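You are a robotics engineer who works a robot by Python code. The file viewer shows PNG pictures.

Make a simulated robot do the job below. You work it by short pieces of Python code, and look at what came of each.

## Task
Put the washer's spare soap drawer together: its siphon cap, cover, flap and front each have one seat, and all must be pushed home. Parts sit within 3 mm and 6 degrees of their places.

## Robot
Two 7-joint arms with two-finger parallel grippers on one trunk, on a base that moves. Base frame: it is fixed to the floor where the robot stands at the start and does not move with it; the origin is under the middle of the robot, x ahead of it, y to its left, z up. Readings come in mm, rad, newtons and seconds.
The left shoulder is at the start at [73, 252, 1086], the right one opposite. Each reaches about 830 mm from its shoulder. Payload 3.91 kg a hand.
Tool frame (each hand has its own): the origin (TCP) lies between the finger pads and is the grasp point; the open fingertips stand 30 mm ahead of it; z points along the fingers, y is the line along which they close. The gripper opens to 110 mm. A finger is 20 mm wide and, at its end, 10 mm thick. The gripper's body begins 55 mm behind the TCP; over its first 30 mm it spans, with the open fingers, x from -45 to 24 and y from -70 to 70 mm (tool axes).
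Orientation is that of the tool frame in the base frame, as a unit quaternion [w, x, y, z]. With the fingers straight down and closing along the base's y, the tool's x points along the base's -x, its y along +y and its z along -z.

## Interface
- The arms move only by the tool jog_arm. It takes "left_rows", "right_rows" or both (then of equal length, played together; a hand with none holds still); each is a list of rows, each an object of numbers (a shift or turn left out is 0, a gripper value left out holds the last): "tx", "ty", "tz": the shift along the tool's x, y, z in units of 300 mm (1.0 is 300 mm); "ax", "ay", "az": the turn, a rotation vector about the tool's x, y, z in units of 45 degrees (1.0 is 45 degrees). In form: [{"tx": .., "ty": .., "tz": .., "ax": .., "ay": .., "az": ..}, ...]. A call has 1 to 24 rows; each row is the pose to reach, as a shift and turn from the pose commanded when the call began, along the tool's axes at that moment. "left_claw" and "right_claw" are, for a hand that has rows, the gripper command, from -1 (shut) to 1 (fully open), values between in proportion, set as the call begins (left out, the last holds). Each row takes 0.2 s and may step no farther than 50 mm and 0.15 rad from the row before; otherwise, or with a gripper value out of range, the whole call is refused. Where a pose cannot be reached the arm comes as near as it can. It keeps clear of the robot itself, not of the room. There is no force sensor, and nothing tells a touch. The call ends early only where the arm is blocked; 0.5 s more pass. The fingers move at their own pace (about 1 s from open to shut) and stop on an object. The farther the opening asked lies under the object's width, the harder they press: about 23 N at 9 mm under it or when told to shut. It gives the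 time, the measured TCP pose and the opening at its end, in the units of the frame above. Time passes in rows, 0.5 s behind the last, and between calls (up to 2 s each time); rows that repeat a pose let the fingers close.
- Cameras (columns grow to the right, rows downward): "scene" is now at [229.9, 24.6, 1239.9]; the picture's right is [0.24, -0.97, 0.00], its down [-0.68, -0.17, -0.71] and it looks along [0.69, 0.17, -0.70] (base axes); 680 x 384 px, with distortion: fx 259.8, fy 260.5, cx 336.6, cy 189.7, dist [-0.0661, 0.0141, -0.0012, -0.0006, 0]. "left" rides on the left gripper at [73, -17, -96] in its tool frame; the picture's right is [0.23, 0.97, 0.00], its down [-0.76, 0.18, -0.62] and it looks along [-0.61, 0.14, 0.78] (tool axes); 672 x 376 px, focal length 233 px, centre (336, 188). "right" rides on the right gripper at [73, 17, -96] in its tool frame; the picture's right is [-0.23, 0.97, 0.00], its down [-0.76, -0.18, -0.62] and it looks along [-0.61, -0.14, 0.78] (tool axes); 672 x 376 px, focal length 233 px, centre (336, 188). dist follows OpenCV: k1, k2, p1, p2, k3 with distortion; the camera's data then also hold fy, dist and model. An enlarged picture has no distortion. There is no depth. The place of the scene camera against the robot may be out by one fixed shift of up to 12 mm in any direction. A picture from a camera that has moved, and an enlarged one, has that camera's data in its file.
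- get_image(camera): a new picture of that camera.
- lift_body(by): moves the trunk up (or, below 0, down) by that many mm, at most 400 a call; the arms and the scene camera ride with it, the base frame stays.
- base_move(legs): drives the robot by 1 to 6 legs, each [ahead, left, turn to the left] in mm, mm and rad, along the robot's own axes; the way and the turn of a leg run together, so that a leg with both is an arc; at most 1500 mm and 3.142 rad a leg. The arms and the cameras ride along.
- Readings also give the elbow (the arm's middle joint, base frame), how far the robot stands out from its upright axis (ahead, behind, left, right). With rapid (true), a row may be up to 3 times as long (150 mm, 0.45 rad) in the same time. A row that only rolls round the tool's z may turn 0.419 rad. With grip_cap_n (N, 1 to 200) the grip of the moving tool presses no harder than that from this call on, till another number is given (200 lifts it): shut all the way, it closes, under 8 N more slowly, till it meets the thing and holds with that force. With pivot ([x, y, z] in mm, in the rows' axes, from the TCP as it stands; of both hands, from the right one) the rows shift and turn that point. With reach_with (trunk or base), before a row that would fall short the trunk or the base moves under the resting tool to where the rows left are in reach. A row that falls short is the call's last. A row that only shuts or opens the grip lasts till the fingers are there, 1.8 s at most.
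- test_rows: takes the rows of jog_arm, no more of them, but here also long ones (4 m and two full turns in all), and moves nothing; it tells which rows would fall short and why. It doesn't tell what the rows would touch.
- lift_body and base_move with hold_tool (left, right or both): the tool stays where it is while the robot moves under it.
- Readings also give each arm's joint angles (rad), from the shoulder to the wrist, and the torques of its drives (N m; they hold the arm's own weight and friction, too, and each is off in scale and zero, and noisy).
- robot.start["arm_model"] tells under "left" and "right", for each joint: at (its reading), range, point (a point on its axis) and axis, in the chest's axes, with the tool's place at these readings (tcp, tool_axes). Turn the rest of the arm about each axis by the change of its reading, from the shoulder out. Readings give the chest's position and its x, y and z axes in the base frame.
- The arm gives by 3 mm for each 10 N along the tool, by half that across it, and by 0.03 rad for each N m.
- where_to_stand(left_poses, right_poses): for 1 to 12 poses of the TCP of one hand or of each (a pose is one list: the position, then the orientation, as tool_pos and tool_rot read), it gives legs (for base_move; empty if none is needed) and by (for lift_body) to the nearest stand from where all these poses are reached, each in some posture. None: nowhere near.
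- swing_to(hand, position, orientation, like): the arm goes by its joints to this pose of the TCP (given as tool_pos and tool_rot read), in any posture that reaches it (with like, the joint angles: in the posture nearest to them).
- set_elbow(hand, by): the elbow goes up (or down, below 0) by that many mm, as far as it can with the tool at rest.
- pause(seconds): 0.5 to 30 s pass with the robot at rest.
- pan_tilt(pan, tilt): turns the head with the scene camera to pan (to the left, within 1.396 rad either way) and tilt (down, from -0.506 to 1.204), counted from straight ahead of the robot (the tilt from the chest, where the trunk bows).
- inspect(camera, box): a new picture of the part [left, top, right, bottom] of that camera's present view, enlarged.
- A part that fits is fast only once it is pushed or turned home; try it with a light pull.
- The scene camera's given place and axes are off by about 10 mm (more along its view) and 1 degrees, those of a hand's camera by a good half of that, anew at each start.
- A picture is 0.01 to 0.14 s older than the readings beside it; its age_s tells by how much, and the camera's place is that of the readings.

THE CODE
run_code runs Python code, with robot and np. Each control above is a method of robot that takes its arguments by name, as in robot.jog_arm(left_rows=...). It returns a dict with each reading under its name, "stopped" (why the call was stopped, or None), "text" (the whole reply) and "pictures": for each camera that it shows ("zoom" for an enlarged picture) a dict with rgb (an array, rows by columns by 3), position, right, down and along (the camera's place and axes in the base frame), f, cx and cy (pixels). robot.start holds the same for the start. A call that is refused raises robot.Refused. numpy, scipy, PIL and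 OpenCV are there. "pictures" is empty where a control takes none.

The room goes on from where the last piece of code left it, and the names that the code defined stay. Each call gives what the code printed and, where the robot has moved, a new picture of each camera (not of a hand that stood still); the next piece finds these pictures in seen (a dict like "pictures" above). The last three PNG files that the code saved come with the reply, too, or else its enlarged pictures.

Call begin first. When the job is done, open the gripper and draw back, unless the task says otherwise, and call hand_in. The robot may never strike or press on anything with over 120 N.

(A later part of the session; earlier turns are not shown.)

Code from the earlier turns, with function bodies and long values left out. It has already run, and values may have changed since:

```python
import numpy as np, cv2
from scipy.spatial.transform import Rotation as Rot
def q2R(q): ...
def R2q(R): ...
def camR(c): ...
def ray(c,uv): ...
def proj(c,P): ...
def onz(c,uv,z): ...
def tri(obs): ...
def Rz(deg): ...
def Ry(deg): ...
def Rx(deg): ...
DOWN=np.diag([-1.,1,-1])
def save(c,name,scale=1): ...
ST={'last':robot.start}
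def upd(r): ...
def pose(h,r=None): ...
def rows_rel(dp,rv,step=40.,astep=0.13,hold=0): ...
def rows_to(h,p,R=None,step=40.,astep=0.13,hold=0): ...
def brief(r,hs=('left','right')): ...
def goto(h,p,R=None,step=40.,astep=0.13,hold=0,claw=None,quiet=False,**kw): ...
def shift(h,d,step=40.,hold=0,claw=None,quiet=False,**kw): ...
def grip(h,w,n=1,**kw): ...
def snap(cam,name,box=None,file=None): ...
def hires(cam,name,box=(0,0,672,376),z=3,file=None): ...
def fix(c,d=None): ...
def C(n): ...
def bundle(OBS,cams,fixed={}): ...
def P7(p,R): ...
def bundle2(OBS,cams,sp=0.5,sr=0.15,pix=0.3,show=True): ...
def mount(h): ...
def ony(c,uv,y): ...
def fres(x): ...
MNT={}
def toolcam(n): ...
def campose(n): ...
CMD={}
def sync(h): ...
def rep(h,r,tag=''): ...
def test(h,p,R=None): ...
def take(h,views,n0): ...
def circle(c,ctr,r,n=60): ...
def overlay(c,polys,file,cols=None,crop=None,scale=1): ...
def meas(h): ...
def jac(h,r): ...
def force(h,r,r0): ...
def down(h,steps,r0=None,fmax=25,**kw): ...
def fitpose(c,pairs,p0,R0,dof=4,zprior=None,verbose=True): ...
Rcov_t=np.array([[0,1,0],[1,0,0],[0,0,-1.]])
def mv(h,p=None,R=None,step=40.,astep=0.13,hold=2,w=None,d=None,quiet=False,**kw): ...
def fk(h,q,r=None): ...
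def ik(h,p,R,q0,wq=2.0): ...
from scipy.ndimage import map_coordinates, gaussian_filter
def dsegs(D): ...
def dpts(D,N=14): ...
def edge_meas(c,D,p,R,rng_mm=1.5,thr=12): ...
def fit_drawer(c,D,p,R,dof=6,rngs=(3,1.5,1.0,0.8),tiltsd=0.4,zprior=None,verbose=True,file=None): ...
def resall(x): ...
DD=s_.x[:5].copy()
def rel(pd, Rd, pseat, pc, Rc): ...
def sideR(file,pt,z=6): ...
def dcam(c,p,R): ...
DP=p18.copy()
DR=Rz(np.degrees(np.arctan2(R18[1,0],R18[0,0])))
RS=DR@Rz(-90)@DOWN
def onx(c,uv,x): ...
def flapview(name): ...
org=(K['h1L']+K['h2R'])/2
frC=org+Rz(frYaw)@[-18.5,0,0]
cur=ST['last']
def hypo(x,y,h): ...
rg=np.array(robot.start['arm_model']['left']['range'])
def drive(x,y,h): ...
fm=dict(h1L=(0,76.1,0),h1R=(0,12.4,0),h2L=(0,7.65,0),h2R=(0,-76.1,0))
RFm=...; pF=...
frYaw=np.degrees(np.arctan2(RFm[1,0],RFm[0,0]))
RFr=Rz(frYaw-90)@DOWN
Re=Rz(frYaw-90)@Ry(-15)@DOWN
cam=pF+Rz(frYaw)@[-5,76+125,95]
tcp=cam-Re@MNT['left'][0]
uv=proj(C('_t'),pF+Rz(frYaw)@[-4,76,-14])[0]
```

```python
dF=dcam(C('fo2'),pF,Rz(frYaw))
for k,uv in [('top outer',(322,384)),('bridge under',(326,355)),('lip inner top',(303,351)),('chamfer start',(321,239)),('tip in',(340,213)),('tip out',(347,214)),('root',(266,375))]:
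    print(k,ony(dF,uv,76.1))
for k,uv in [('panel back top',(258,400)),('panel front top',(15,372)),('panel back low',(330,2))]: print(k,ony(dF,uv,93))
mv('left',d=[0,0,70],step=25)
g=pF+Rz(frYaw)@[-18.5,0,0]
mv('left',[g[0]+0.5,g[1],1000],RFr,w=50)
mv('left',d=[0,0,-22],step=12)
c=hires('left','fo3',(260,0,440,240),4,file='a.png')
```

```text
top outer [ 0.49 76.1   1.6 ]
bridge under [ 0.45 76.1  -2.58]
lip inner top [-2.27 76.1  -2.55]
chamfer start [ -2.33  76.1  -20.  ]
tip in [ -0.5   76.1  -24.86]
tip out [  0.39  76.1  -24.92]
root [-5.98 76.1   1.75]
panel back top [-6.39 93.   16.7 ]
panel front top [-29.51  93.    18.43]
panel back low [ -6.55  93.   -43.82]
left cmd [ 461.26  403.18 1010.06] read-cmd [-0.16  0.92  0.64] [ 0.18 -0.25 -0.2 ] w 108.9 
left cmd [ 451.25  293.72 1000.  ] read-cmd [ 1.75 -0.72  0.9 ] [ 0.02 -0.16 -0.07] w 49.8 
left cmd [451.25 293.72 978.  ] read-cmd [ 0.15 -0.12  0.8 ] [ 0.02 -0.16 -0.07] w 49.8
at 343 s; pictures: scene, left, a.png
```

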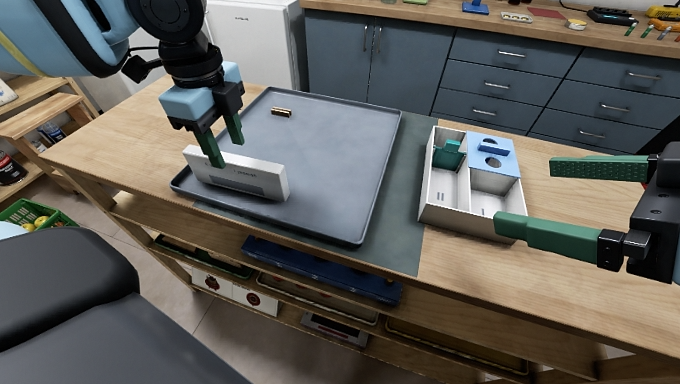

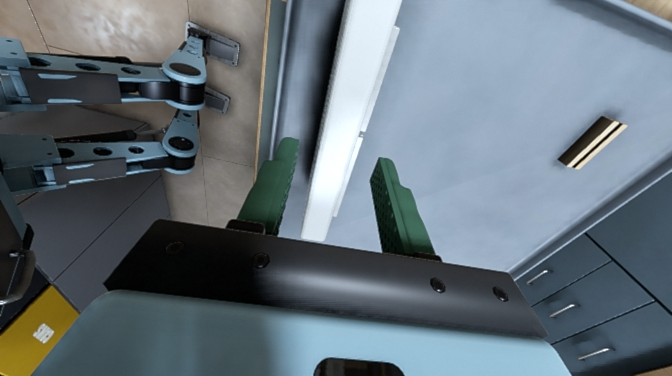

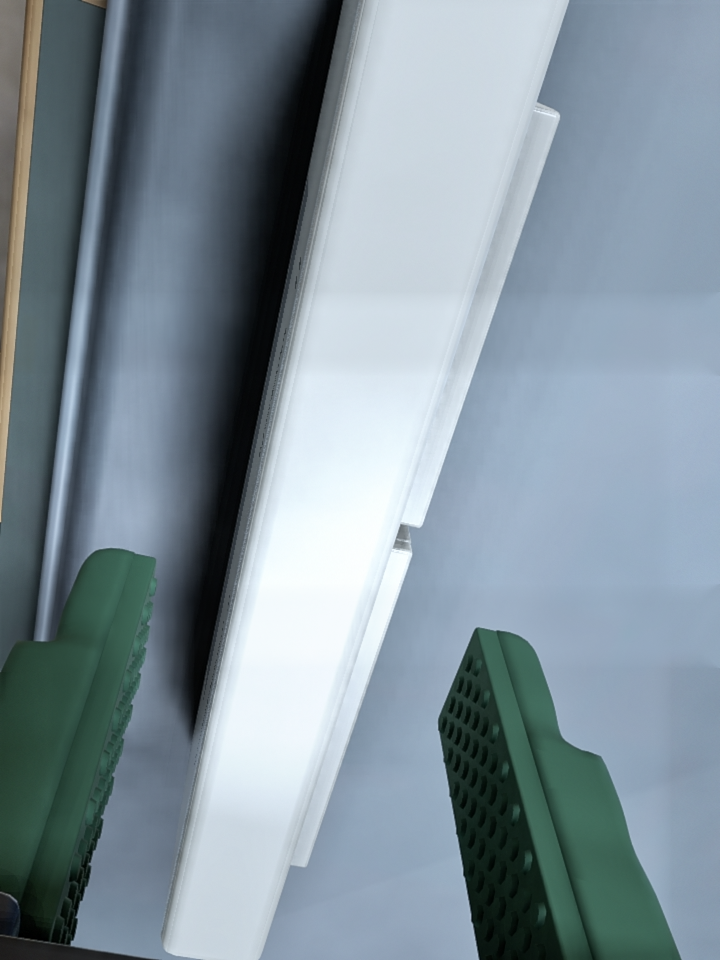

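```python
p,R=meas('left'); tc=toolcam('fo3')
pt,Rt_=fitpose(tc,[(fm['h1L'],(560,115)),(fm['h1R'],(422,527)),(fm['h2L'],(412,552)),(fm['h2R'],(308,867))],[0,18,58],Rcov_t)
print('hook z world',p[2]-pt[2])
for k,u1,u3 in [('h1L',(521,102),(560,115)),('h1R',(412,455),(422,527)),('h2L',(404,474),(412,552)),('h2R',(314,769),(308,867))]:
    print(k,Rz(frYaw).T@(onz(C('fo1'),u1,920.5)-pF),Rz(frYaw).T@(onz(C('fo3'),u3,920.5)-pF))
pt,Rt_=fitpose(tc,[(fm['h1L'],(560,115)),(fm['h1R'],(422,527)),(fm['h2L'],(412,552)),(fm['h2R'],(308,867))],[0,18,58],Rcov_t,zprior=(p[2]-920.5,0.05))
gt=pt+Rt_@[-18.2,-3,0]; print('grasp in tool',gt)
yawerr=np.degrees(Rot.from_matrix(Rcov_t.T@Rt_).as_rotvec())[2]
R0=CMD['left'][1]
mv('left',p=CMD['left'][0]+R0@[gt[0],gt[1],0],R=Rz(yawerr)@R0)
mv('left',d=[0,0,-(gt[2]-33.5)],step=10)
c=hires('left','fo4',(260,0,440,240),4,file='a.png')
```

```text
fit [-0.21 18.57 59.31] rot [0.07] res px [ 0.2 -1.  -1.2  2.3  0.9  0.7  0.2 -2.2]
hook z world 919.4770867286333
h1L [-0.29 75.87  1.6 ] [ 1.54 75.11  1.6 ]
h1R [-0.15 13.27  1.6 ] [ 1.61 12.4   1.6 ]
h2L [-0.58  8.92  1.6 ] [1.32 7.3  1.6 ]
h2R [ -0.21 -75.48   1.6 ] [  1.67 -76.91   1.6 ]
fit [ 0.04 18.37 58.32] rot [0.11] res px [ 0.7 -2.9 -1.4  3.3  0.7  1.8 -0.2 -0.   0.6]
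grasp in tool [-3.    0.17 58.32]
left cmd [451.97 290.81 978.  ] read-cmd [0.73 1.49 1.2 ] [ 0.02 -0.16 -0.18] w 49.8 
left cmd [451.97 290.81 953.18] read-cmd [-0.87  1.19  0.42] [-0.06 -0.25 -0.18] w 49.8
at 345 s; pictures: scene, left, a.png
```

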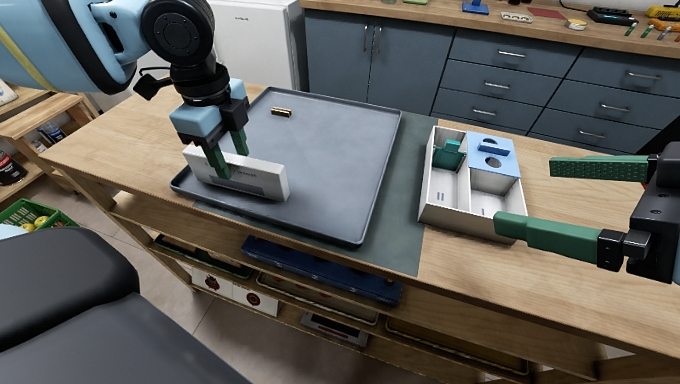

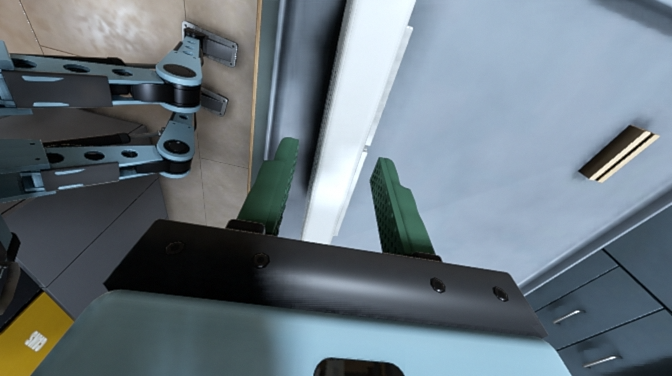

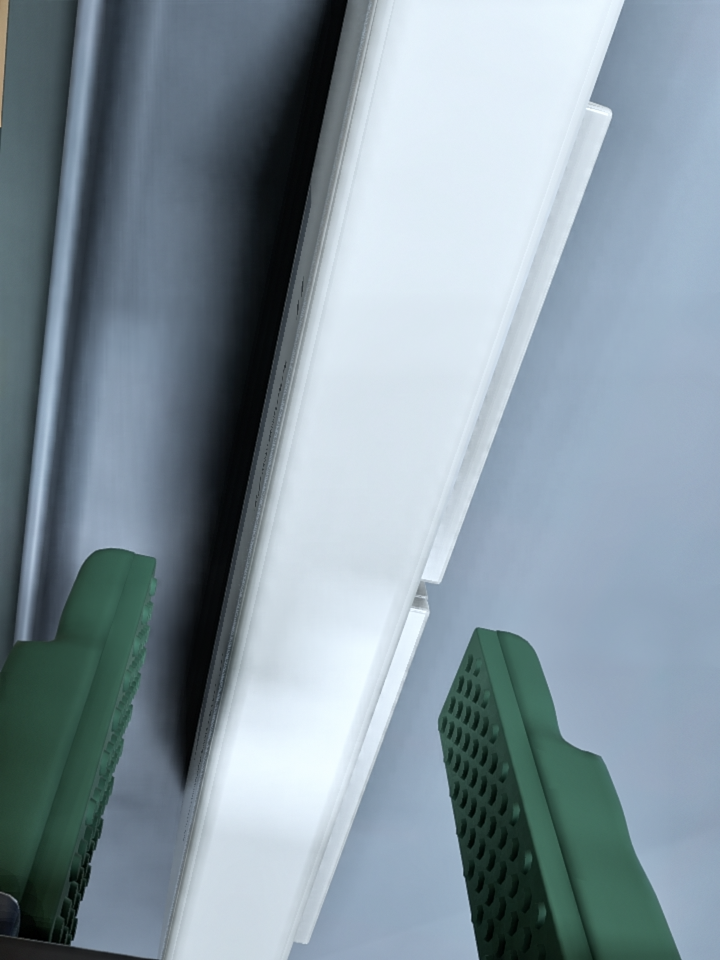

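```python
tc=toolcam('fo4')
pt,Rt_=fitpose(tc,[(fm['h1L'],(612,113)),(fm['h1R'],(440,584)),(fm['h2L'],(429,612)),(fm['h2R'],(308,944))],[3,18,33],Rcov_t)
R0=CMD['left'][1]
dy=pt[1]-18.2
if abs(dy)>0.7: mv('left',d=R0@[0,dy,0])
mv('left',w=20,hold=5)
mv('left',w=0,hold=4)
r0=down('left',[0.2,-3,-4,-8],fmax=99)
mv('left',d=[0,0,65],step=15)
c=hires('left','fo5',(260,0,440,240),4,file='a.png')
snap('scene','s31',[150,60,310,170],'b.png');print(ST['last']['left_joint angles'])
```

```text
fit [ 1.97 18.47 34.17] rot [-0.05] res px [ 0.5 -0.9 -1.4  2.8  0.3  0.3  0.7 -2.5]
left cmd [451.97 290.81 953.18] read-cmd [-0.87  1.29  0.02] [ 0.1  -0.23  0.23] w 23.8 
left cmd [451.97 290.81 953.18] read-cmd [-0.87  1.29  0.02] [ 0.1  -0.23  0.23] w 23.6 
cmd z 953.0 read [451.1 292.1 953.2] err [-0.87  1.29  0.22] rot [ 0.1  -0.23  0.23] F [-0. -0. -0.] w 23.6
cmd z 956.0 read [451.5 290.7 956.1] err [-0.47 -0.11  0.12] rot [ 0.1  -0.23  0.23] F [ 0.28 -0.22 -1.29] w 23.6
cmd z 960.0 read [451.7 292.2 960.4] err [-0.27  1.39  0.42] rot [ 0.1  -0.23  0.23] F [ 0.23 -0.01 -1.79] w 23.6
cmd z 968.0 read [450.7 292.3 968.3] err [-1.27  1.49  0.32] rot [ 0.1  -0.23  0.23] F [ 0.1  -0.06 -1.73] w 23.6
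left cmd [ 451.97  290.81 1032.98] read-cmd [0.13 0.99 0.22] [ 0.1  -0.23  0.23] w 23.6 
[-0.319, 1.892, 1.133, 2.047, 1.88, -1.698, -0.567]
at 353 s; pictures: scene, left, a.png, b.png
```

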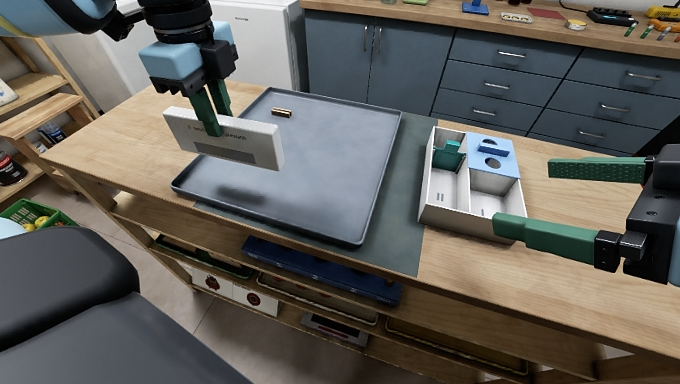

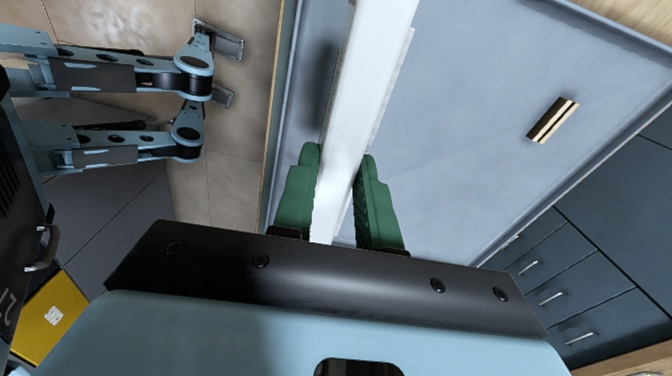

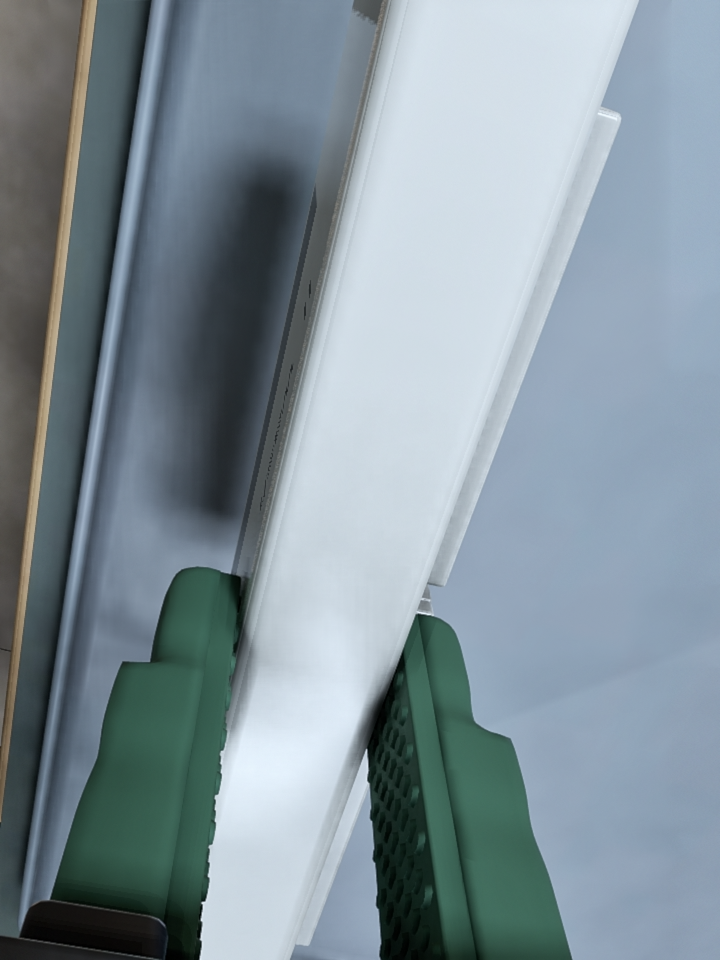

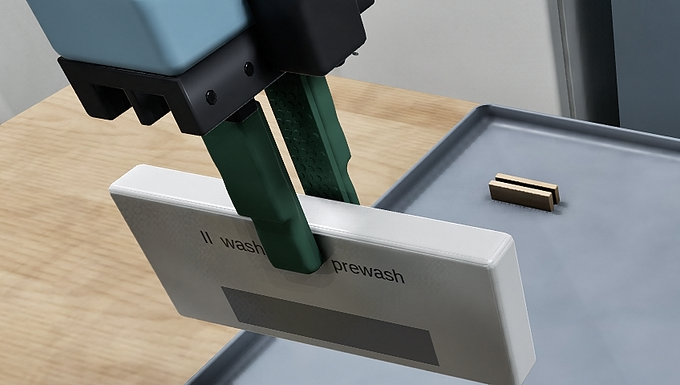

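```python
mv('left',d=[0,-20,25],step=15)
drive(75,-120,-0.476)
print(ST['last']['left_joint angles'],ST['last']['right_joint angles'])
r=upd(robot.pan_tilt(pan=0.6,tilt=0.95))
# right camera side view pose
def side_pose(cam,az,pitch):
    z=np.array([np.cos(np.radians(az))*np.cos(np.radians(pitch)),np.sin(np.radians(az))*np.cos(np.radians(pitch)),-np.sin(np.radians(pitch))])
    x=np.array([np.sin(np.radians(az)),-np.cos(np.radians(az)),0]); R=np.stack([x,np.cross(z,x),z],1)
    return cam-R@MNT['right'][0],R
camp=DP+DR@[1,-230,65]
for az in [30,45]:
    t,R=side_pose(camp,az,15); print(t,test('right',t,R))
    q,e=ik('right',t,R,np.array(ST['last']['right_joint angles'])); print(q,e,fk('right',q)[2][[3,5]])
```

```text
left cmd [ 451.97  270.81 1057.98] read-cmd [ 0.83  1.19 -0.78] [ 0.1  -0.23  0.23] w 23.6 
[79.7, -113.6, -0.472] None
left [ 607.75    4.46 1056.78]
right [ 450.7  -367.43 1062.88]
[-0.283, 1.953, 1.154, 2.033, 1.943, -1.716, -0.522] [2.253, 0.89, -1.484, 2.262, -1.625, 0.738, -2.817]
right hand would fall short: row 1 (row 1: joint 5, 7 at its end (1 is at the shoulder); short by 37.0 mm and 0.262 rad; another posture of the arm reaches the last pose; with reach_with the robot looks for a place from which the rows are in reach)
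[ 643.66 -296.36  970.83] False
[ 2.38  0.25 -2.04  1.69 -2.85  0.31 -2.99] 33.97806675742042 [[ 284.69 -571.02 1174.14]
 [ 494.12 -377.62 1056.11]]
right hand would fall short: row 1 (row 1: joint 5, 7 at its end (1 is at the shoulder); short by 41.0 mm and 0.332 rad; another posture of the arm reaches the last pose; with reach_with the robot looks for a place from which the rows are in reach)
[ 613.11 -287.84  970.83] False
[ 2.44  0.28 -2.1   1.69 -2.85  0.01 -2.99] 48.53144598769304 [[ 273.46 -577.32 1192.09]
 [ 494.27 -401.77 1067.13]]
at 357 s; pictures: scene, right, left
```

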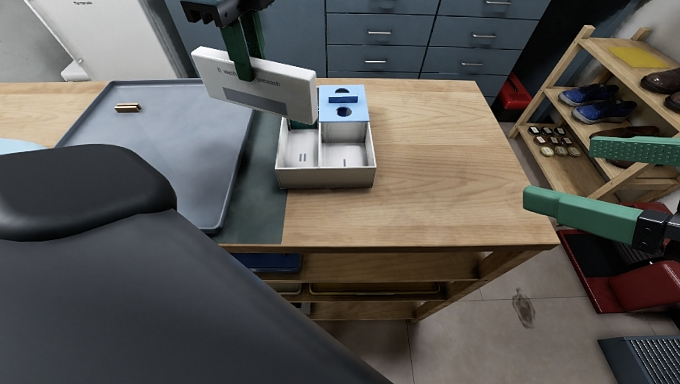

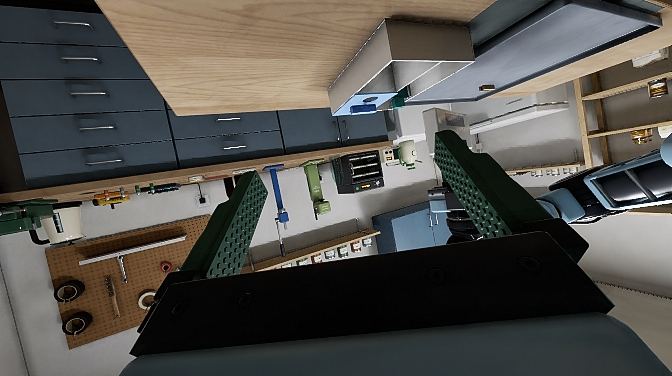

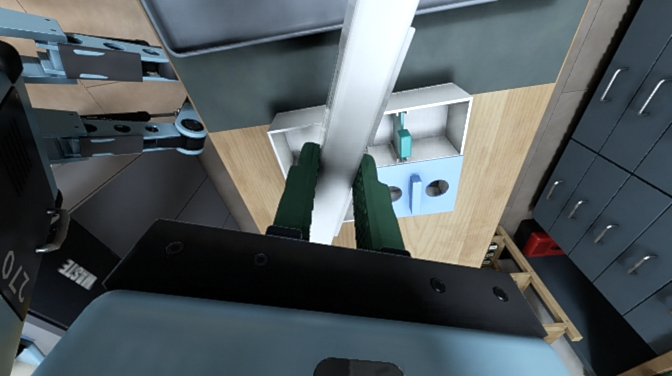

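```python
for k in range(3):
    mv('right',R=CMD['right'][1]@Rz(90),astep=0.14,hold=0)
print(ST['last']['right_joint angles'])
for az in [30,45]:
    t,R=side_pose(camp,az,15); print(t,test('right',t+[0,0,0],R))
    q,e=ik('right',t,R,np.array(ST['last']['right_joint angles'])); print(q,e,fk('right',q)[2][[3,5]])
```

```text
right cmd [ 450.7  -367.43 1062.88] read-cmd [ 0.6   0.03 -0.58] [ 0.24  0.28 -0.05] w 109.8 
right cmd [ 450.7  -367.43 1062.88] read-cmd [0.2  0.23 0.12] [-0.    0.   -0.01] w 109.8 
right cmd [ 450.7  -367.43 1062.88] read-cmd [ 0.3   0.13 -0.58] [ 0.27 -0.01 -0.07] w 109.8 
[2.046, 0.873, -1.297, 2.265, -1.691, 0.843, 1.885]
[ 643.66 -296.36  970.83] True
[ 1.58  0.32 -1.2   1.7  -2.46  0.55  2.01] 0.050358378077046524 [[ 247.22 -575.55  960.01]
 [ 484.83 -388.14 1020.12]]
[ 613.11 -287.84  970.83] True
[ 1.76  0.43 -1.4   1.7  -1.79  0.33  1.49] 0.047075652124434125 [[ 241.18 -608.37 1008.86]
 [ 483.37 -417.55 1020.1 ]]
at 366 s; pictures: scene, right
```

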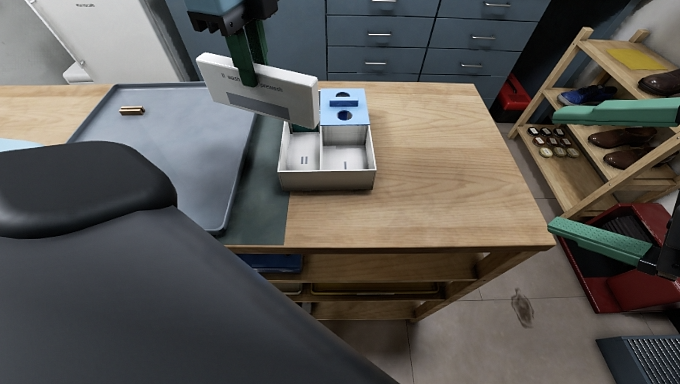

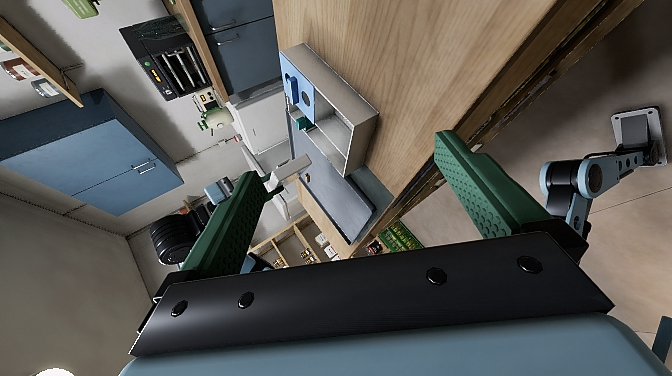

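```python
camp=DP+DR@[2,-245,80]
t,R=side_pose(camp,65,15); print(t,test('right',t,R))
q,e=ik('right',t,R,np.array(ST['last']['right_joint angles'])); print(q,e,fk('right',q)[2][[3,5]])
mv('right',t+[-20,-20,70],R)
mv('right',t,R,step=20)
print(ST['last']['right_joint angles'],ST['last']['right_elbow'])
# front: hover ahead of the wall
tc=toolcam('fo5')
pt,Rt_=fitpose(tc,[(fm['h1L'],(621,117)),(fm['h1R'],(443,587)),(fm['h2R'],(310,946))],[2,18,34],Rcov_t)
seatF=np.array([6.1,79.0,4.2])   # front origin (hook top outer edge) in the drawer frame
tgt=DP+DR@(seatF+[-6,0,70])-RS@pt
mv('left',[tgt[0],tgt[1],1056],RS)
mv('left',tgt,RS,step=15)
print(ST['last']['left_joint angles'])
```

```text
[ 574.47 -303.87  985.83] True
[ 1.53  0.4  -1.    1.61 -1.23  0.84  0.73] 0.077341596734339 [[ 225.66 -592.56  953.71]
 [ 496.9  -470.11 1035.12]]
right cmd [ 554.47 -323.87 1055.83] read-cmd [ 0.73 -0.53  1.07] [ 0.1  -0.    0.11] w 109.8 
right cmd [ 574.47 -303.87  985.83] read-cmd [-0.97  1.57 -0.93] [ 0.08 -0.09  0.05] w 109.8 
[1.613, 0.435, -1.124, 1.609, -1.114, 0.759, 0.675] [223.0, -601.9, 973.6]
fit [ 1.85 19.13 33.71] rot [-0.3] res px [-0.  -0.9  0.   2.8  0.  -2.2]
left cmd [ 524.11 -108.86 1056.  ] read-cmd [-0.01  1.06 -0.3 ] [-0.32 -0.03  0.03] w 23.6 
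left cmd [ 524.11 -108.86 1022.16] read-cmd [0.79 0.06 1.34] [-0.32 -0.03  0.03] w 23.6 
[-0.347, 2.283, 1.114, 2.204, 1.997, -1.401, 0.283]
at 371 s; pictures: scene, right, left
```

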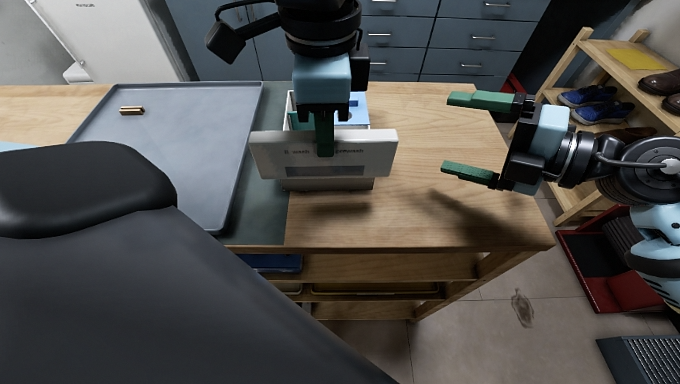

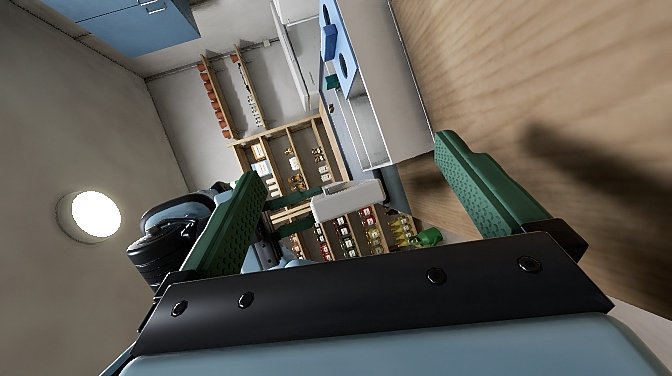

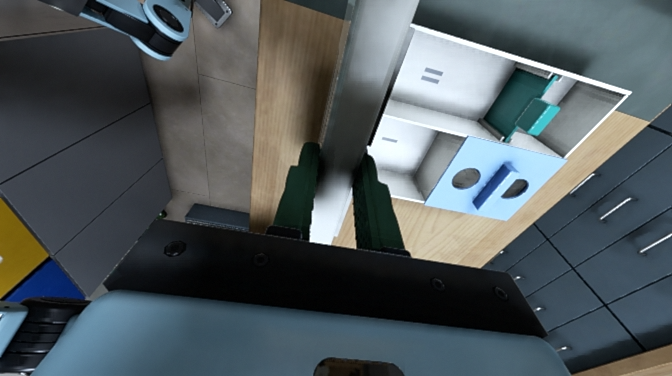

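```python
def rectify(c,target,f,W,H,up=(0,0,1)):
    o=np.array(c['position']); z=np.array(target,float)-o; z/=np.linalg.norm(z); x=np.cross(z,up); x/=np.linalg.norm(x); y=np.cross(z,x)
    Rv=np.stack([x,y,z],1); Kv=np.array([[f,0,W/2-.5],[0,f,H/2-.5],[0,0,1.]]); Kc=np.array([[c['f'],0,c['cx']-.5],[0,c['f'],c['cy']-.5],[0,0,1.]])
    Hm=Kc@camR(c).T@Rv@np.linalg.inv(Kv)
    img=cv2.warpPerspective(c['rgb'],Hm,(W,H),flags=cv2.INTER_CUBIC|cv2.WARP_INVERSE_MAP)
    return dict(rgb=img,position=o,right=x,down=y,along=z,f=f,cx=W/2,cy=H/2)
def side(file,pt,half=45,f=2000,W=700,H=700):
    snap('right','_t'); uv=proj(C('_t'),pt)[0]
    hires('right','_R',(int(uv[0]-half-10),int(uv[1]-half),int(uv[0]+half+10),int(uv[1]+half)),6)
    v=rectify(C('_R'),pt,f,W,H); save(v,file); return v
c=hires('left','fo6',(340,0,660,240),3)
p,R=campose('fo6'); tc=toolcam('fo6')
pd,Rd=fitpose(tc,[((217.3,158,0),((632-340)*3,91*3)),((105.7,0,2.5),((424-340)*3,203*3)),((217.3,0,2.5),((507-340)*3,221*3)),((105.7,90.8,2.5),((468-340)*3,136*3)),((217.3,90.8,2.5),((566-340)*3,159*3))],R.T@(DP-p),R.T@DR)
pd,Rd,M=fit_drawer(tc,DD,pd,Rd,rngs=(1.5,1.0,0.8),tiltsd=0.15,file='a.png'); print('world',p+R@pd)
print(rel(pd,Rd,seatF,pt,Rt_))
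v=side('b.png',DP+DR@[0,0,25])
```

```text
fit [-79.74  19.16 109.47] rot [0.17] res px [-0.9  0.7 -0.4  3.4 -2.2 -4.1 -0.  -1.1  3.3  0.7]
drawer fit: n 72 med|e| 0.12 p [-78.47  17.51 108.2 ] rot vs start [-0.02 -0.01 -0.48]
world [ 553.49 -184.85  915.12]
(array([-5.12,  1.6 , 70.  ]), array([-0.21, -0.  ,  0.15]))
at 371 s; pictures: a.png, b.png
```

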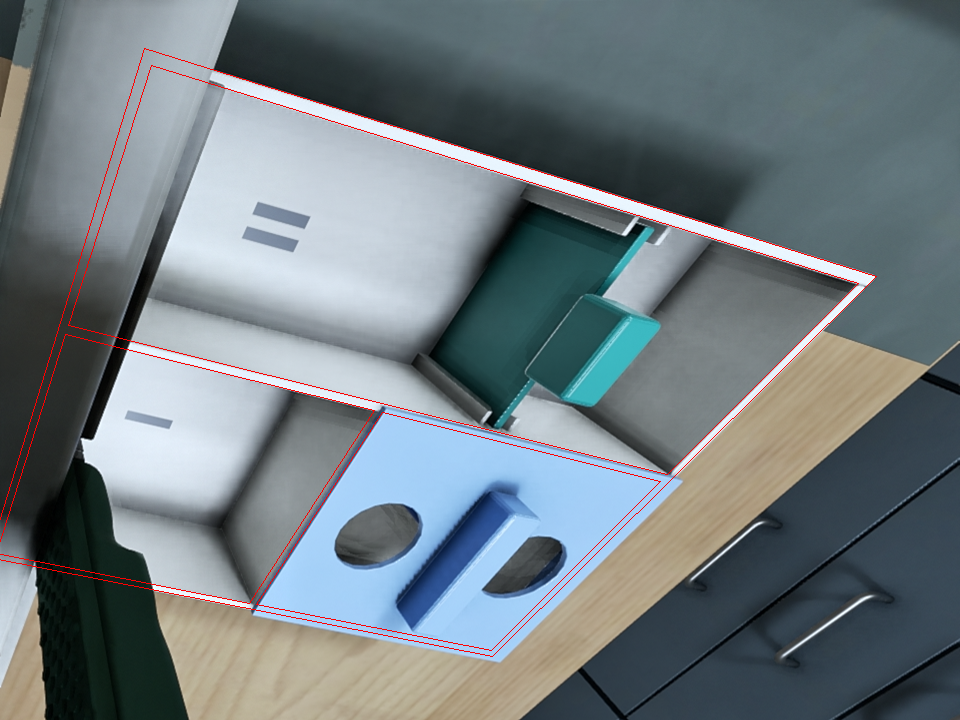

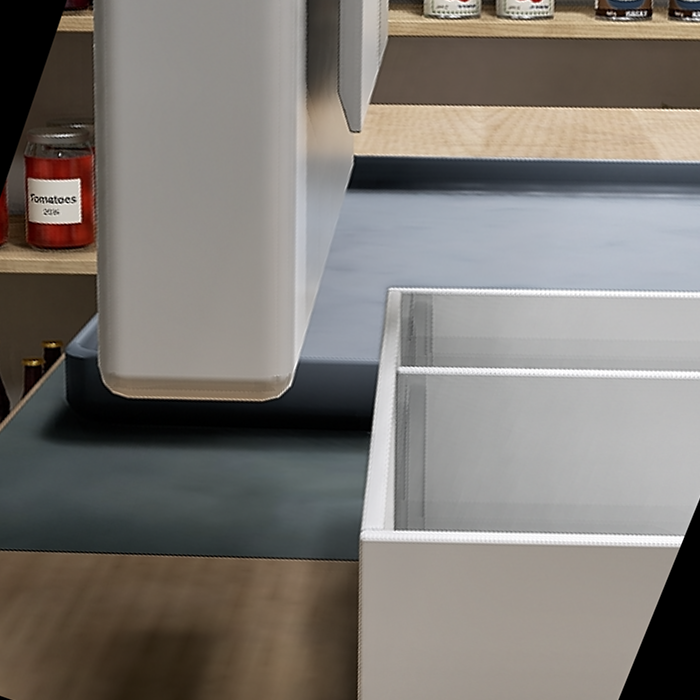

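```python
DP=p+R@pd; DRn=R@Rd; print(np.degrees(np.arctan2(DRn[1,0],DRn[0,0])),np.degrees(np.arctan2(DR[1,0],DR[0,0])))
mv('left',d=DR@[1.0,-1.6,0])
r0=down('left',[8,8,8,8,6,5],fmax=4)
mv('left',d=DR@[2.0,0,0])
def frontmeas(tag,pd0=None):
    c=hires('left',tag,(340,0,672,240),3)
    p,R=campose(tag); tc=toolcam(tag)
    pd,Rd,M=fit_drawer(tc,DD,R.T@(DP-p),R.T@DR,rngs=(2.0,1.3,1.0,0.8),tiltsd=0.15,file='a.png'); print('world',p+R@pd)
    print(rel(pd,Rd,seatF,pt,Rt_)); return pd,Rd
pd,Rd=frontmeas('fo7')
c=hires('left','fo7z',(350,0,462,170),6,file='c.png')
v=side('b.png',DP+DR@[0,0,5])
```

```text
9.473545746259811 9.783352732510211
left cmd [ 525.37 -110.27 1022.16] read-cmd [0.13 1.17 0.04] [-0.32 -0.03  0.03] w 23.6 
cmd z 1014.2 read [ 524.7 -109.4 1014.4] err [-0.67  0.87  0.24] rot [-0.32 -0.03  0.03] F [-0. -0. -0.] w 23.6
cmd z 1006.2 read [ 524.4 -110.2 1007.3] err [-0.97  0.07  1.14] rot [-0.32 -0.03  0.03] F [0.33 0.45 0.17] w 23.6
cmd z 998.2 read [ 526.2 -108.8  998.7] err [0.83 1.47 0.54] rot [-0.32 -0.03  0.03] F [0.38 0.33 0.16] w 23.6
cmd z 990.2 read [ 526.9 -110.2  991.1] err [1.53 0.07 0.94] rot [-0.32 -0.03  0.03] F [ 0.71  0.24 -0.09] w 23.6
cmd z 984.2 read [ 526.8 -109.9  984.6] err [1.43 0.37 0.44] rot [-0.32 -0.03  0.03] F [ 0.55  0.1  -0.11] w 23.6
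cmd z 979.2 read [ 526.7 -110.9  980.2] err [ 1.33 -0.63  1.04] rot [-0.32 -0.03  0.03] F [0.25 0.5  0.98] w 23.5
left cmd [ 527.34 -109.93  979.16] read-cmd [ 0.16 -0.67  1.04] [-0.32 -0.03  0.03] w 23.5 
drawer fit: n 80 med|e| 0.13 p [-76.51  12.92  66.37] rot vs start [-0.   -0.37 -0.41]
world [ 552.35 -183.75  913.8 ]
(array([-0.26, -0.51, 28.23]), array([-0.14,  0.4 ,  0.14]))
at 378 s; pictures: scene, left, a.png, c.png, b.png
```

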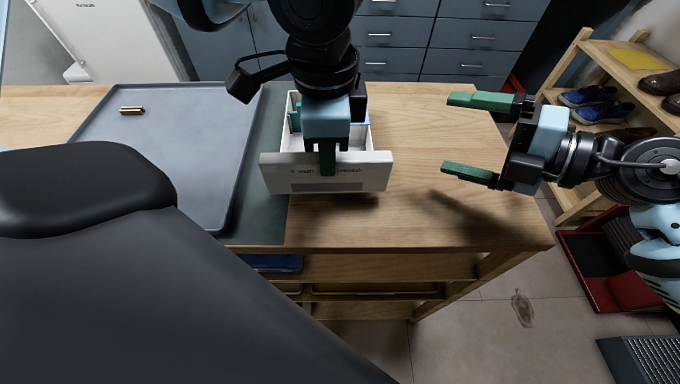

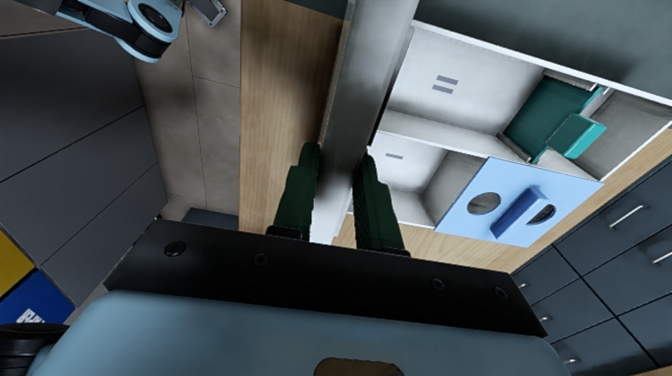

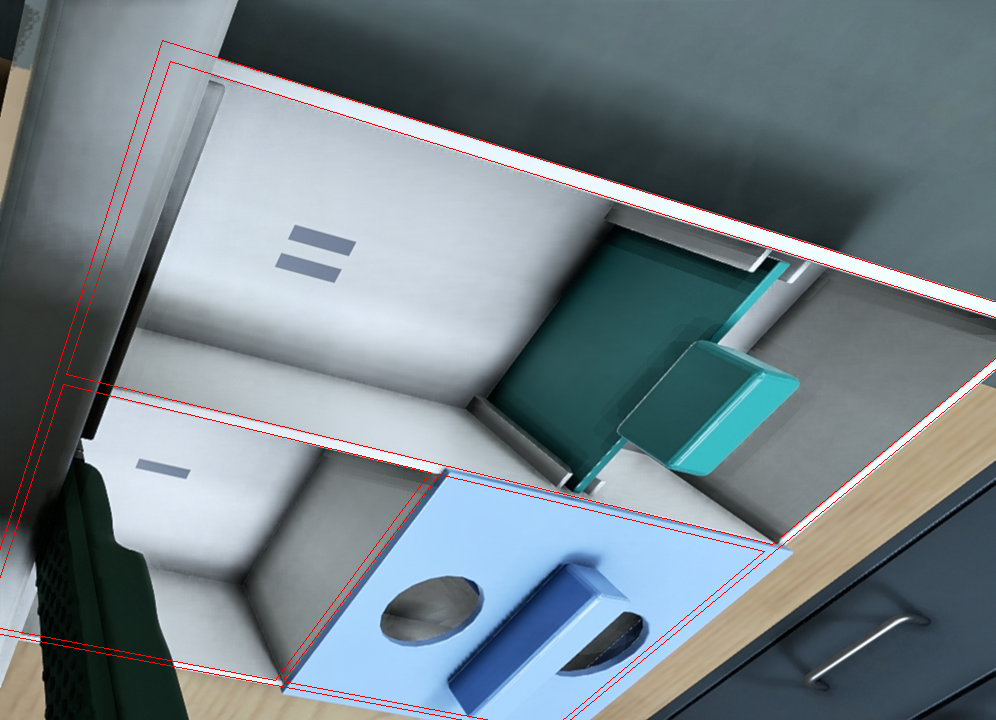

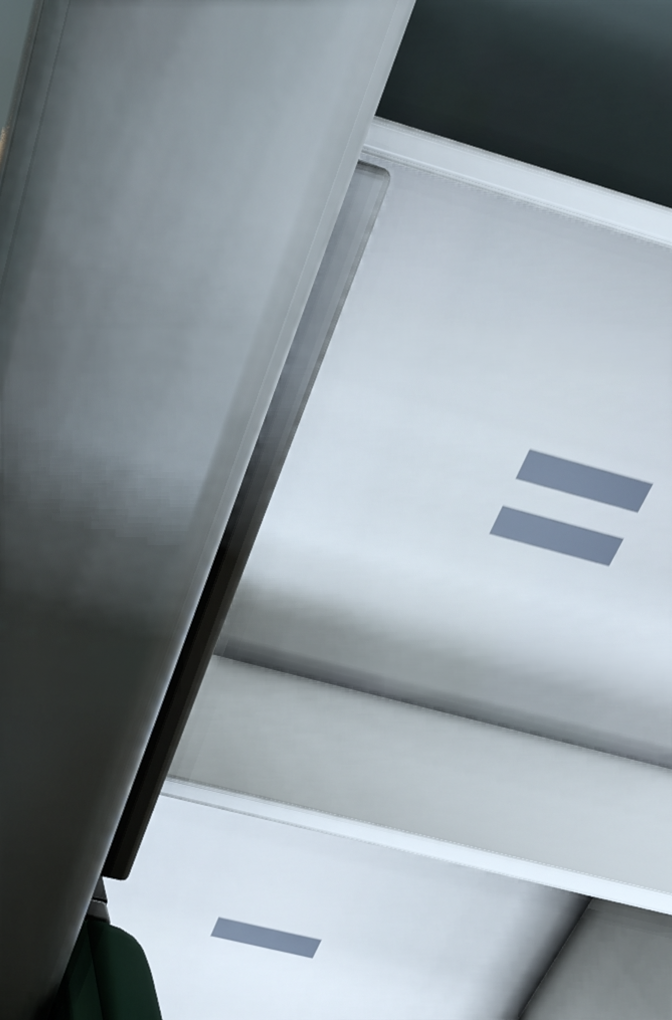

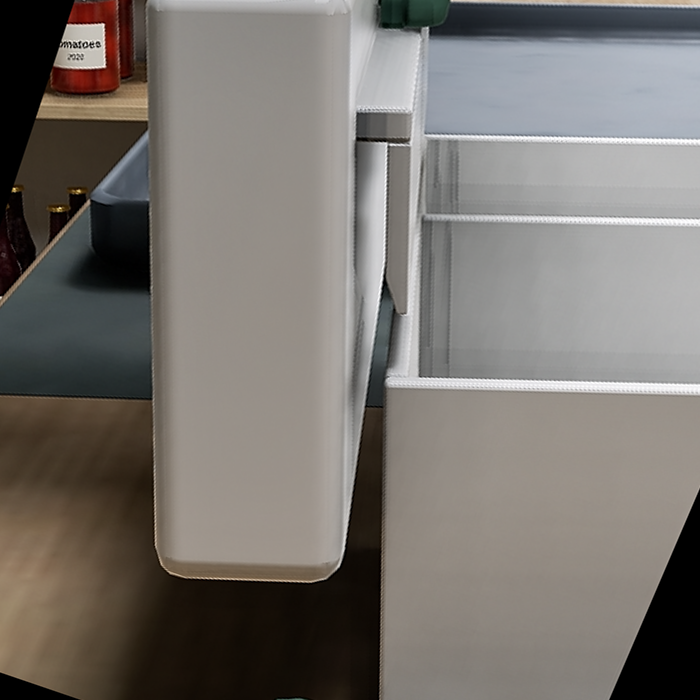

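```python
def onzt(c,uv,z): return onz(c,uv,z)
tz=toolcam('fo7z'); print(tz['position'])
print('hook end',onz(tz,(380,168),33.7),'hook gap edge',onz(tz,(120,880),33.7))
print('wall outer',onz(tz,(376,117),66.2),onz(tz,(672,207),66.2),'wall inner',onz(tz,(389,160),66.2),onz(tz,(672,246),66.2))
print('divider',onz(tz,(167,778),66.2),onz(tz,(672,893),66.2),onz(tz,(161,795),66.2),onz(tz,(672,913),66.2))
axis=DR@[0,1,0]; Rn=Rot.from_rotvec(np.radians(-0.45)*axis).as_matrix()@CMD['left'][1]
mv('left',p=CMD['left'][0]+DR@[3.0,0,0],R=Rn)
c=hires('left','fo8z',(350,0,462,170),6,file='c.png')
v=side('b.png',DP+DR@[0,0,5])
```

```text
[ 79.76 -17.43 -97.18]
hook end [78.11 18.5  33.7 ] hook gap edge [14.67 18.56 33.7 ]
wall outer [81.31 25.34 66.2 ] [81.29 56.45 66.2 ] wall inner [78.49 27.99 66.2 ] [78.39 58.26 66.2 ]
divider [13.46 28.66 66.2 ] [13.56 98.49 66.2 ] [11.12 28.7  66.2 ] [ 10.87 100.16  66.2 ]
left cmd [ 530.3  -109.42  979.16] read-cmd [ 0.7  -0.08  0.54] [-0.36 -0.07  0.19] w 23.5
at 379 s; pictures: scene, c.png, b.png
```

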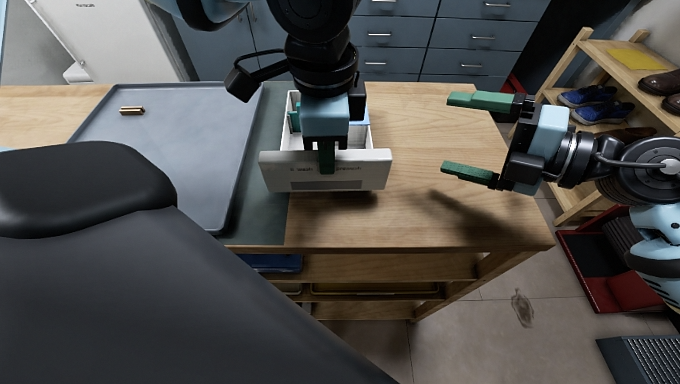

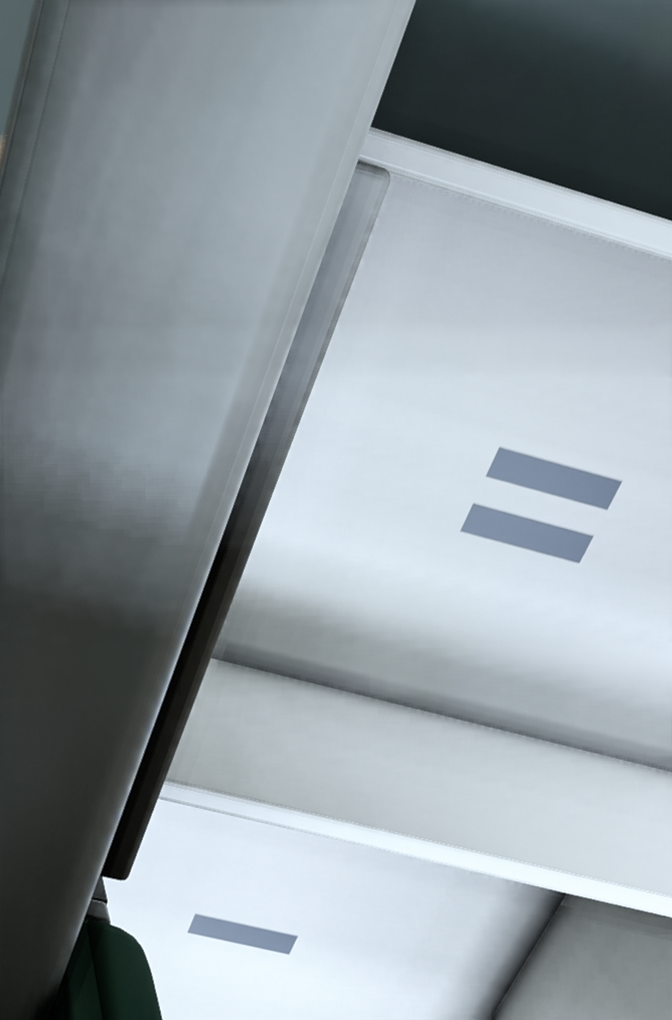

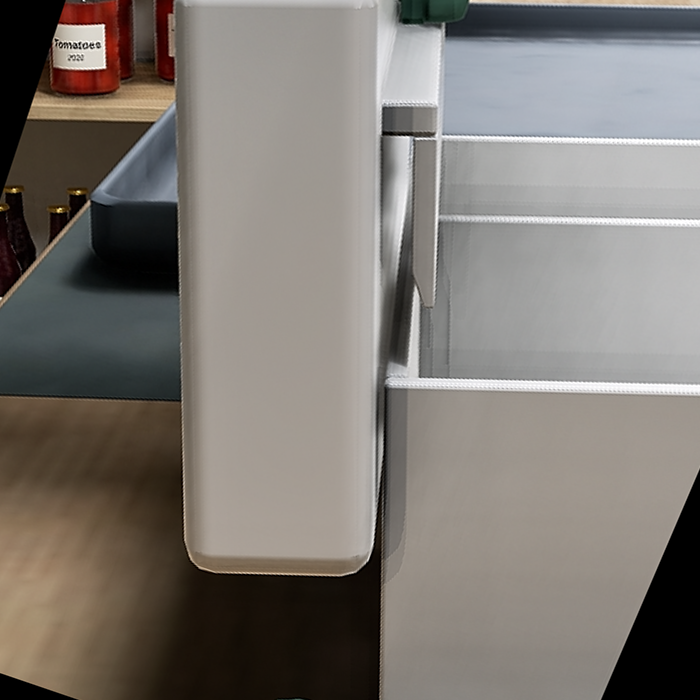

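```python
def wallx():
    c=snap('left','_w',[410,0,522,62]); tz=toolcam('_w'); z=pose('left')[0][2]-914.0
    g=gaussian_filter(c['rgb'].astype(float).mean(2),1.0); xs=[]
    for u in range(60,300,20):
        gr=np.gradient(g[:,u]); j=int(np.argmax(gr[20:330]))+20
        w=gr[j-2:j+3].clip(0); jj=(np.arange(j-2,j+3)*w).sum()/w.sum()
        xs.append(onz(tz,(u+.5,jj+.5),z)[:2])
    xs=np.array(xs); k=np.polyfit(xs[:,1],xs[:,0],1)
    return np.polyval(k,20),np.degrees(k[0])
TX=81.7
def servo(n=5,tol=0.3):
    for i in range(n):
        x,a=wallx(); print('  wall x %.2f yaw %.2f'%(x,a),pose('left')[0])
        if abs(x-TX)<tol: return True
        mv('left',d=DR@[0,(x-TX),0],hold=1,quiet=True)
    return False
servo()
r0=down('left',[2,2],fmax=3)
servo()
c=hires('left','fo9z',(350,0,462,170),6,file='c.png')
v=side('b.png',DP+DR@[0,0,5])
```

```text
wall x 80.53 yaw -0.40 [ 531.  -109.5  979.7]
  wall x 82.63 yaw -0.37 [ 530.3 -110.7  980.1]
  wall x 81.53 yaw -0.43 [ 530.6 -109.4  978.5]
cmd z 977.2 read [ 530.1 -108.5  978.3] err [-0.24  1.16  1.14] rot [-0.36 -0.07  0.19] F [-0. -0. -0.] w 23.5
cmd z 975.2 read [ 531.4 -110.   976.8] err [ 1.06 -0.34  1.64] rot [-0.36 -0.07  0.19] F [ 0.4  -0.35 -1.67] w 23.5
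  wall x 81.34 yaw -0.40 [ 531.4 -110.   976.8]
  wall x 81.41 yaw -0.40 [ 531.4 -110.   976.5]
at 382 s; pictures: scene, left, c.png, b.png
```

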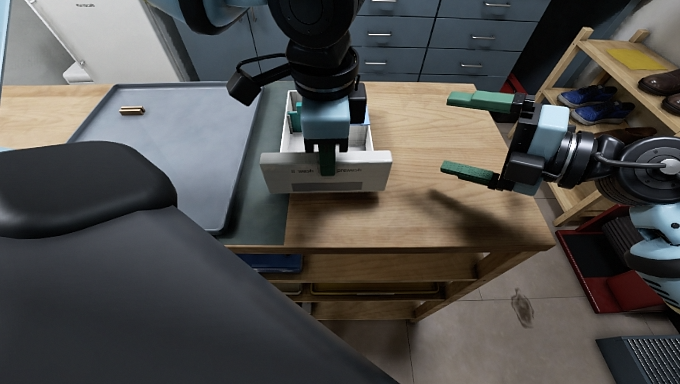

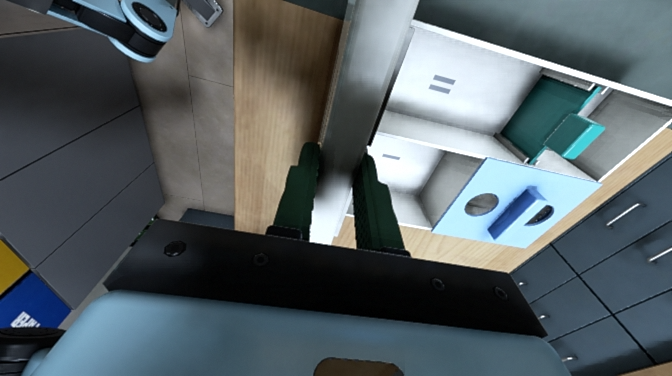

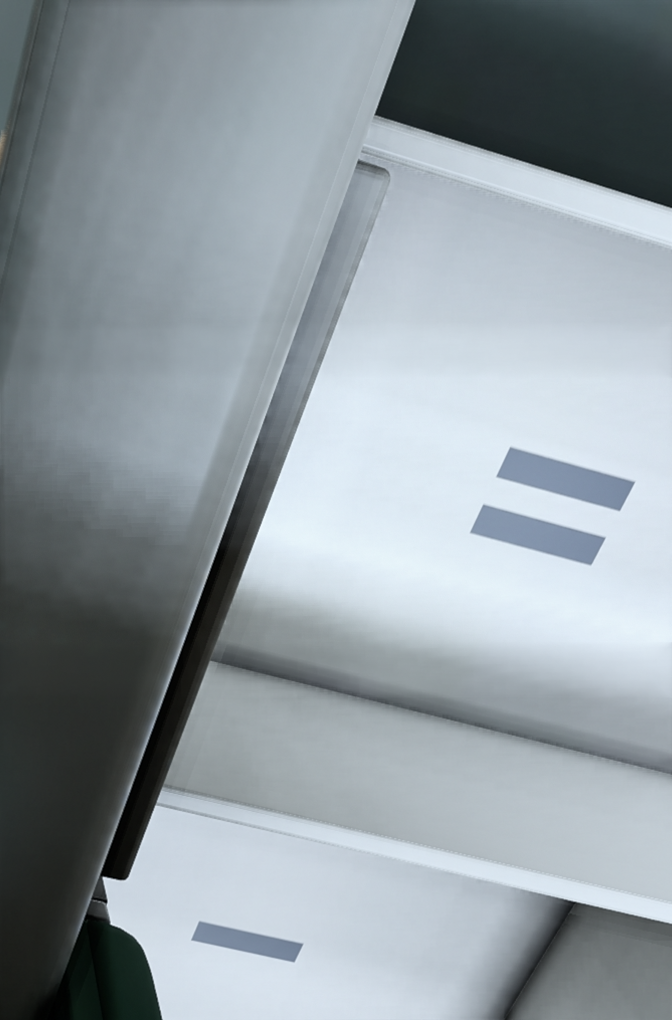

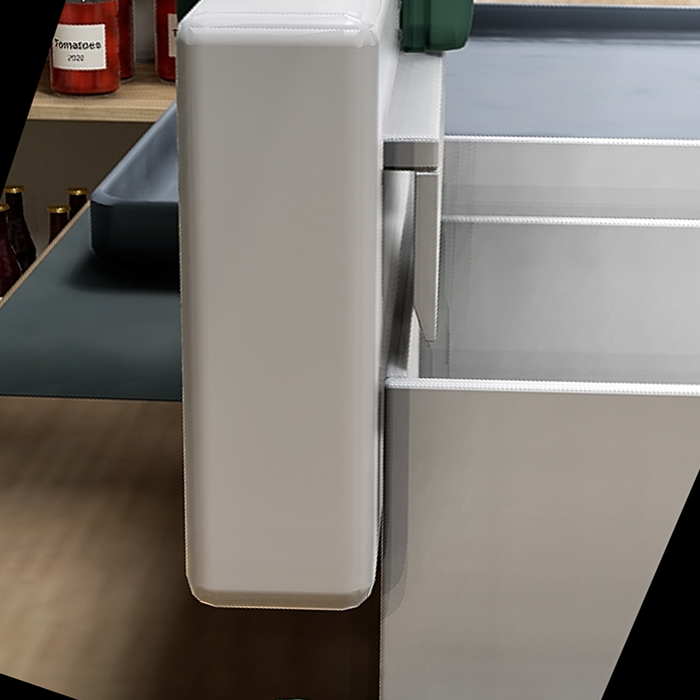

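```python
mv('left',d=DR@[0,-0.3,0],hold=1,quiet=True)
r0=ST['last']
for s in [2,1.5,1.5,1.5,1.5]:
    down('left',[s],r0=r0,fmax=99)
    x,a=wallx(); F=force('left',ST['last'],r0); ez=pose('left')[0][2]-CMD['left'][0][2]
    print('  wall x %.2f'%x)
    if F[2]>3 and ez>2.2: print('blocked'); break
    if pose('left')[0][2]>972.5 and abs(x-TX)>0.35: servo(3,0.35)
c=hires('left','fo10z',(350,0,462,170),6,file='c.png')
v=side('b.png',DP+DR@[0,0,5])
```

```text
cmd z 973.2 read [ 530.3 -110.9  973.7] err [-0.15 -0.59  0.54] rot [-0.2  -0.05  0.03] F [ 0.28 -0.04 -0.18] w 23.5
  wall x 81.81
cmd z 971.7 read [ 531.9 -110.8  972.8] err [ 1.45 -0.49  1.14] rot [-0.2  -0.05  0.03] F [ 0.64 -0.3  -0.53] w 23.5
  wall x 82.03
cmd z 970.2 read [ 531.  -109.6  971.3] err [0.55 0.71 1.14] rot [-0.2  -0.05  0.03] F [ 0.57 -0.35 -0.51] w 23.5
  wall x 82.04
cmd z 968.7 read [ 530.9 -109.8  969.7] err [0.45 0.51 1.04] rot [-0.2  -0.05  0.03] F [ 0.49 -0.28 -0.35] w 23.5
  wall x 82.04
cmd z 967.2 read [ 531.  -108.9  967.4] err [0.55 1.41 0.24] rot [-0.2  -0.05  0.03] F [0.31 0.11 0.45] w 23.5
  wall x 82.00
at 385 s; pictures: scene, left, c.png, b.png
```

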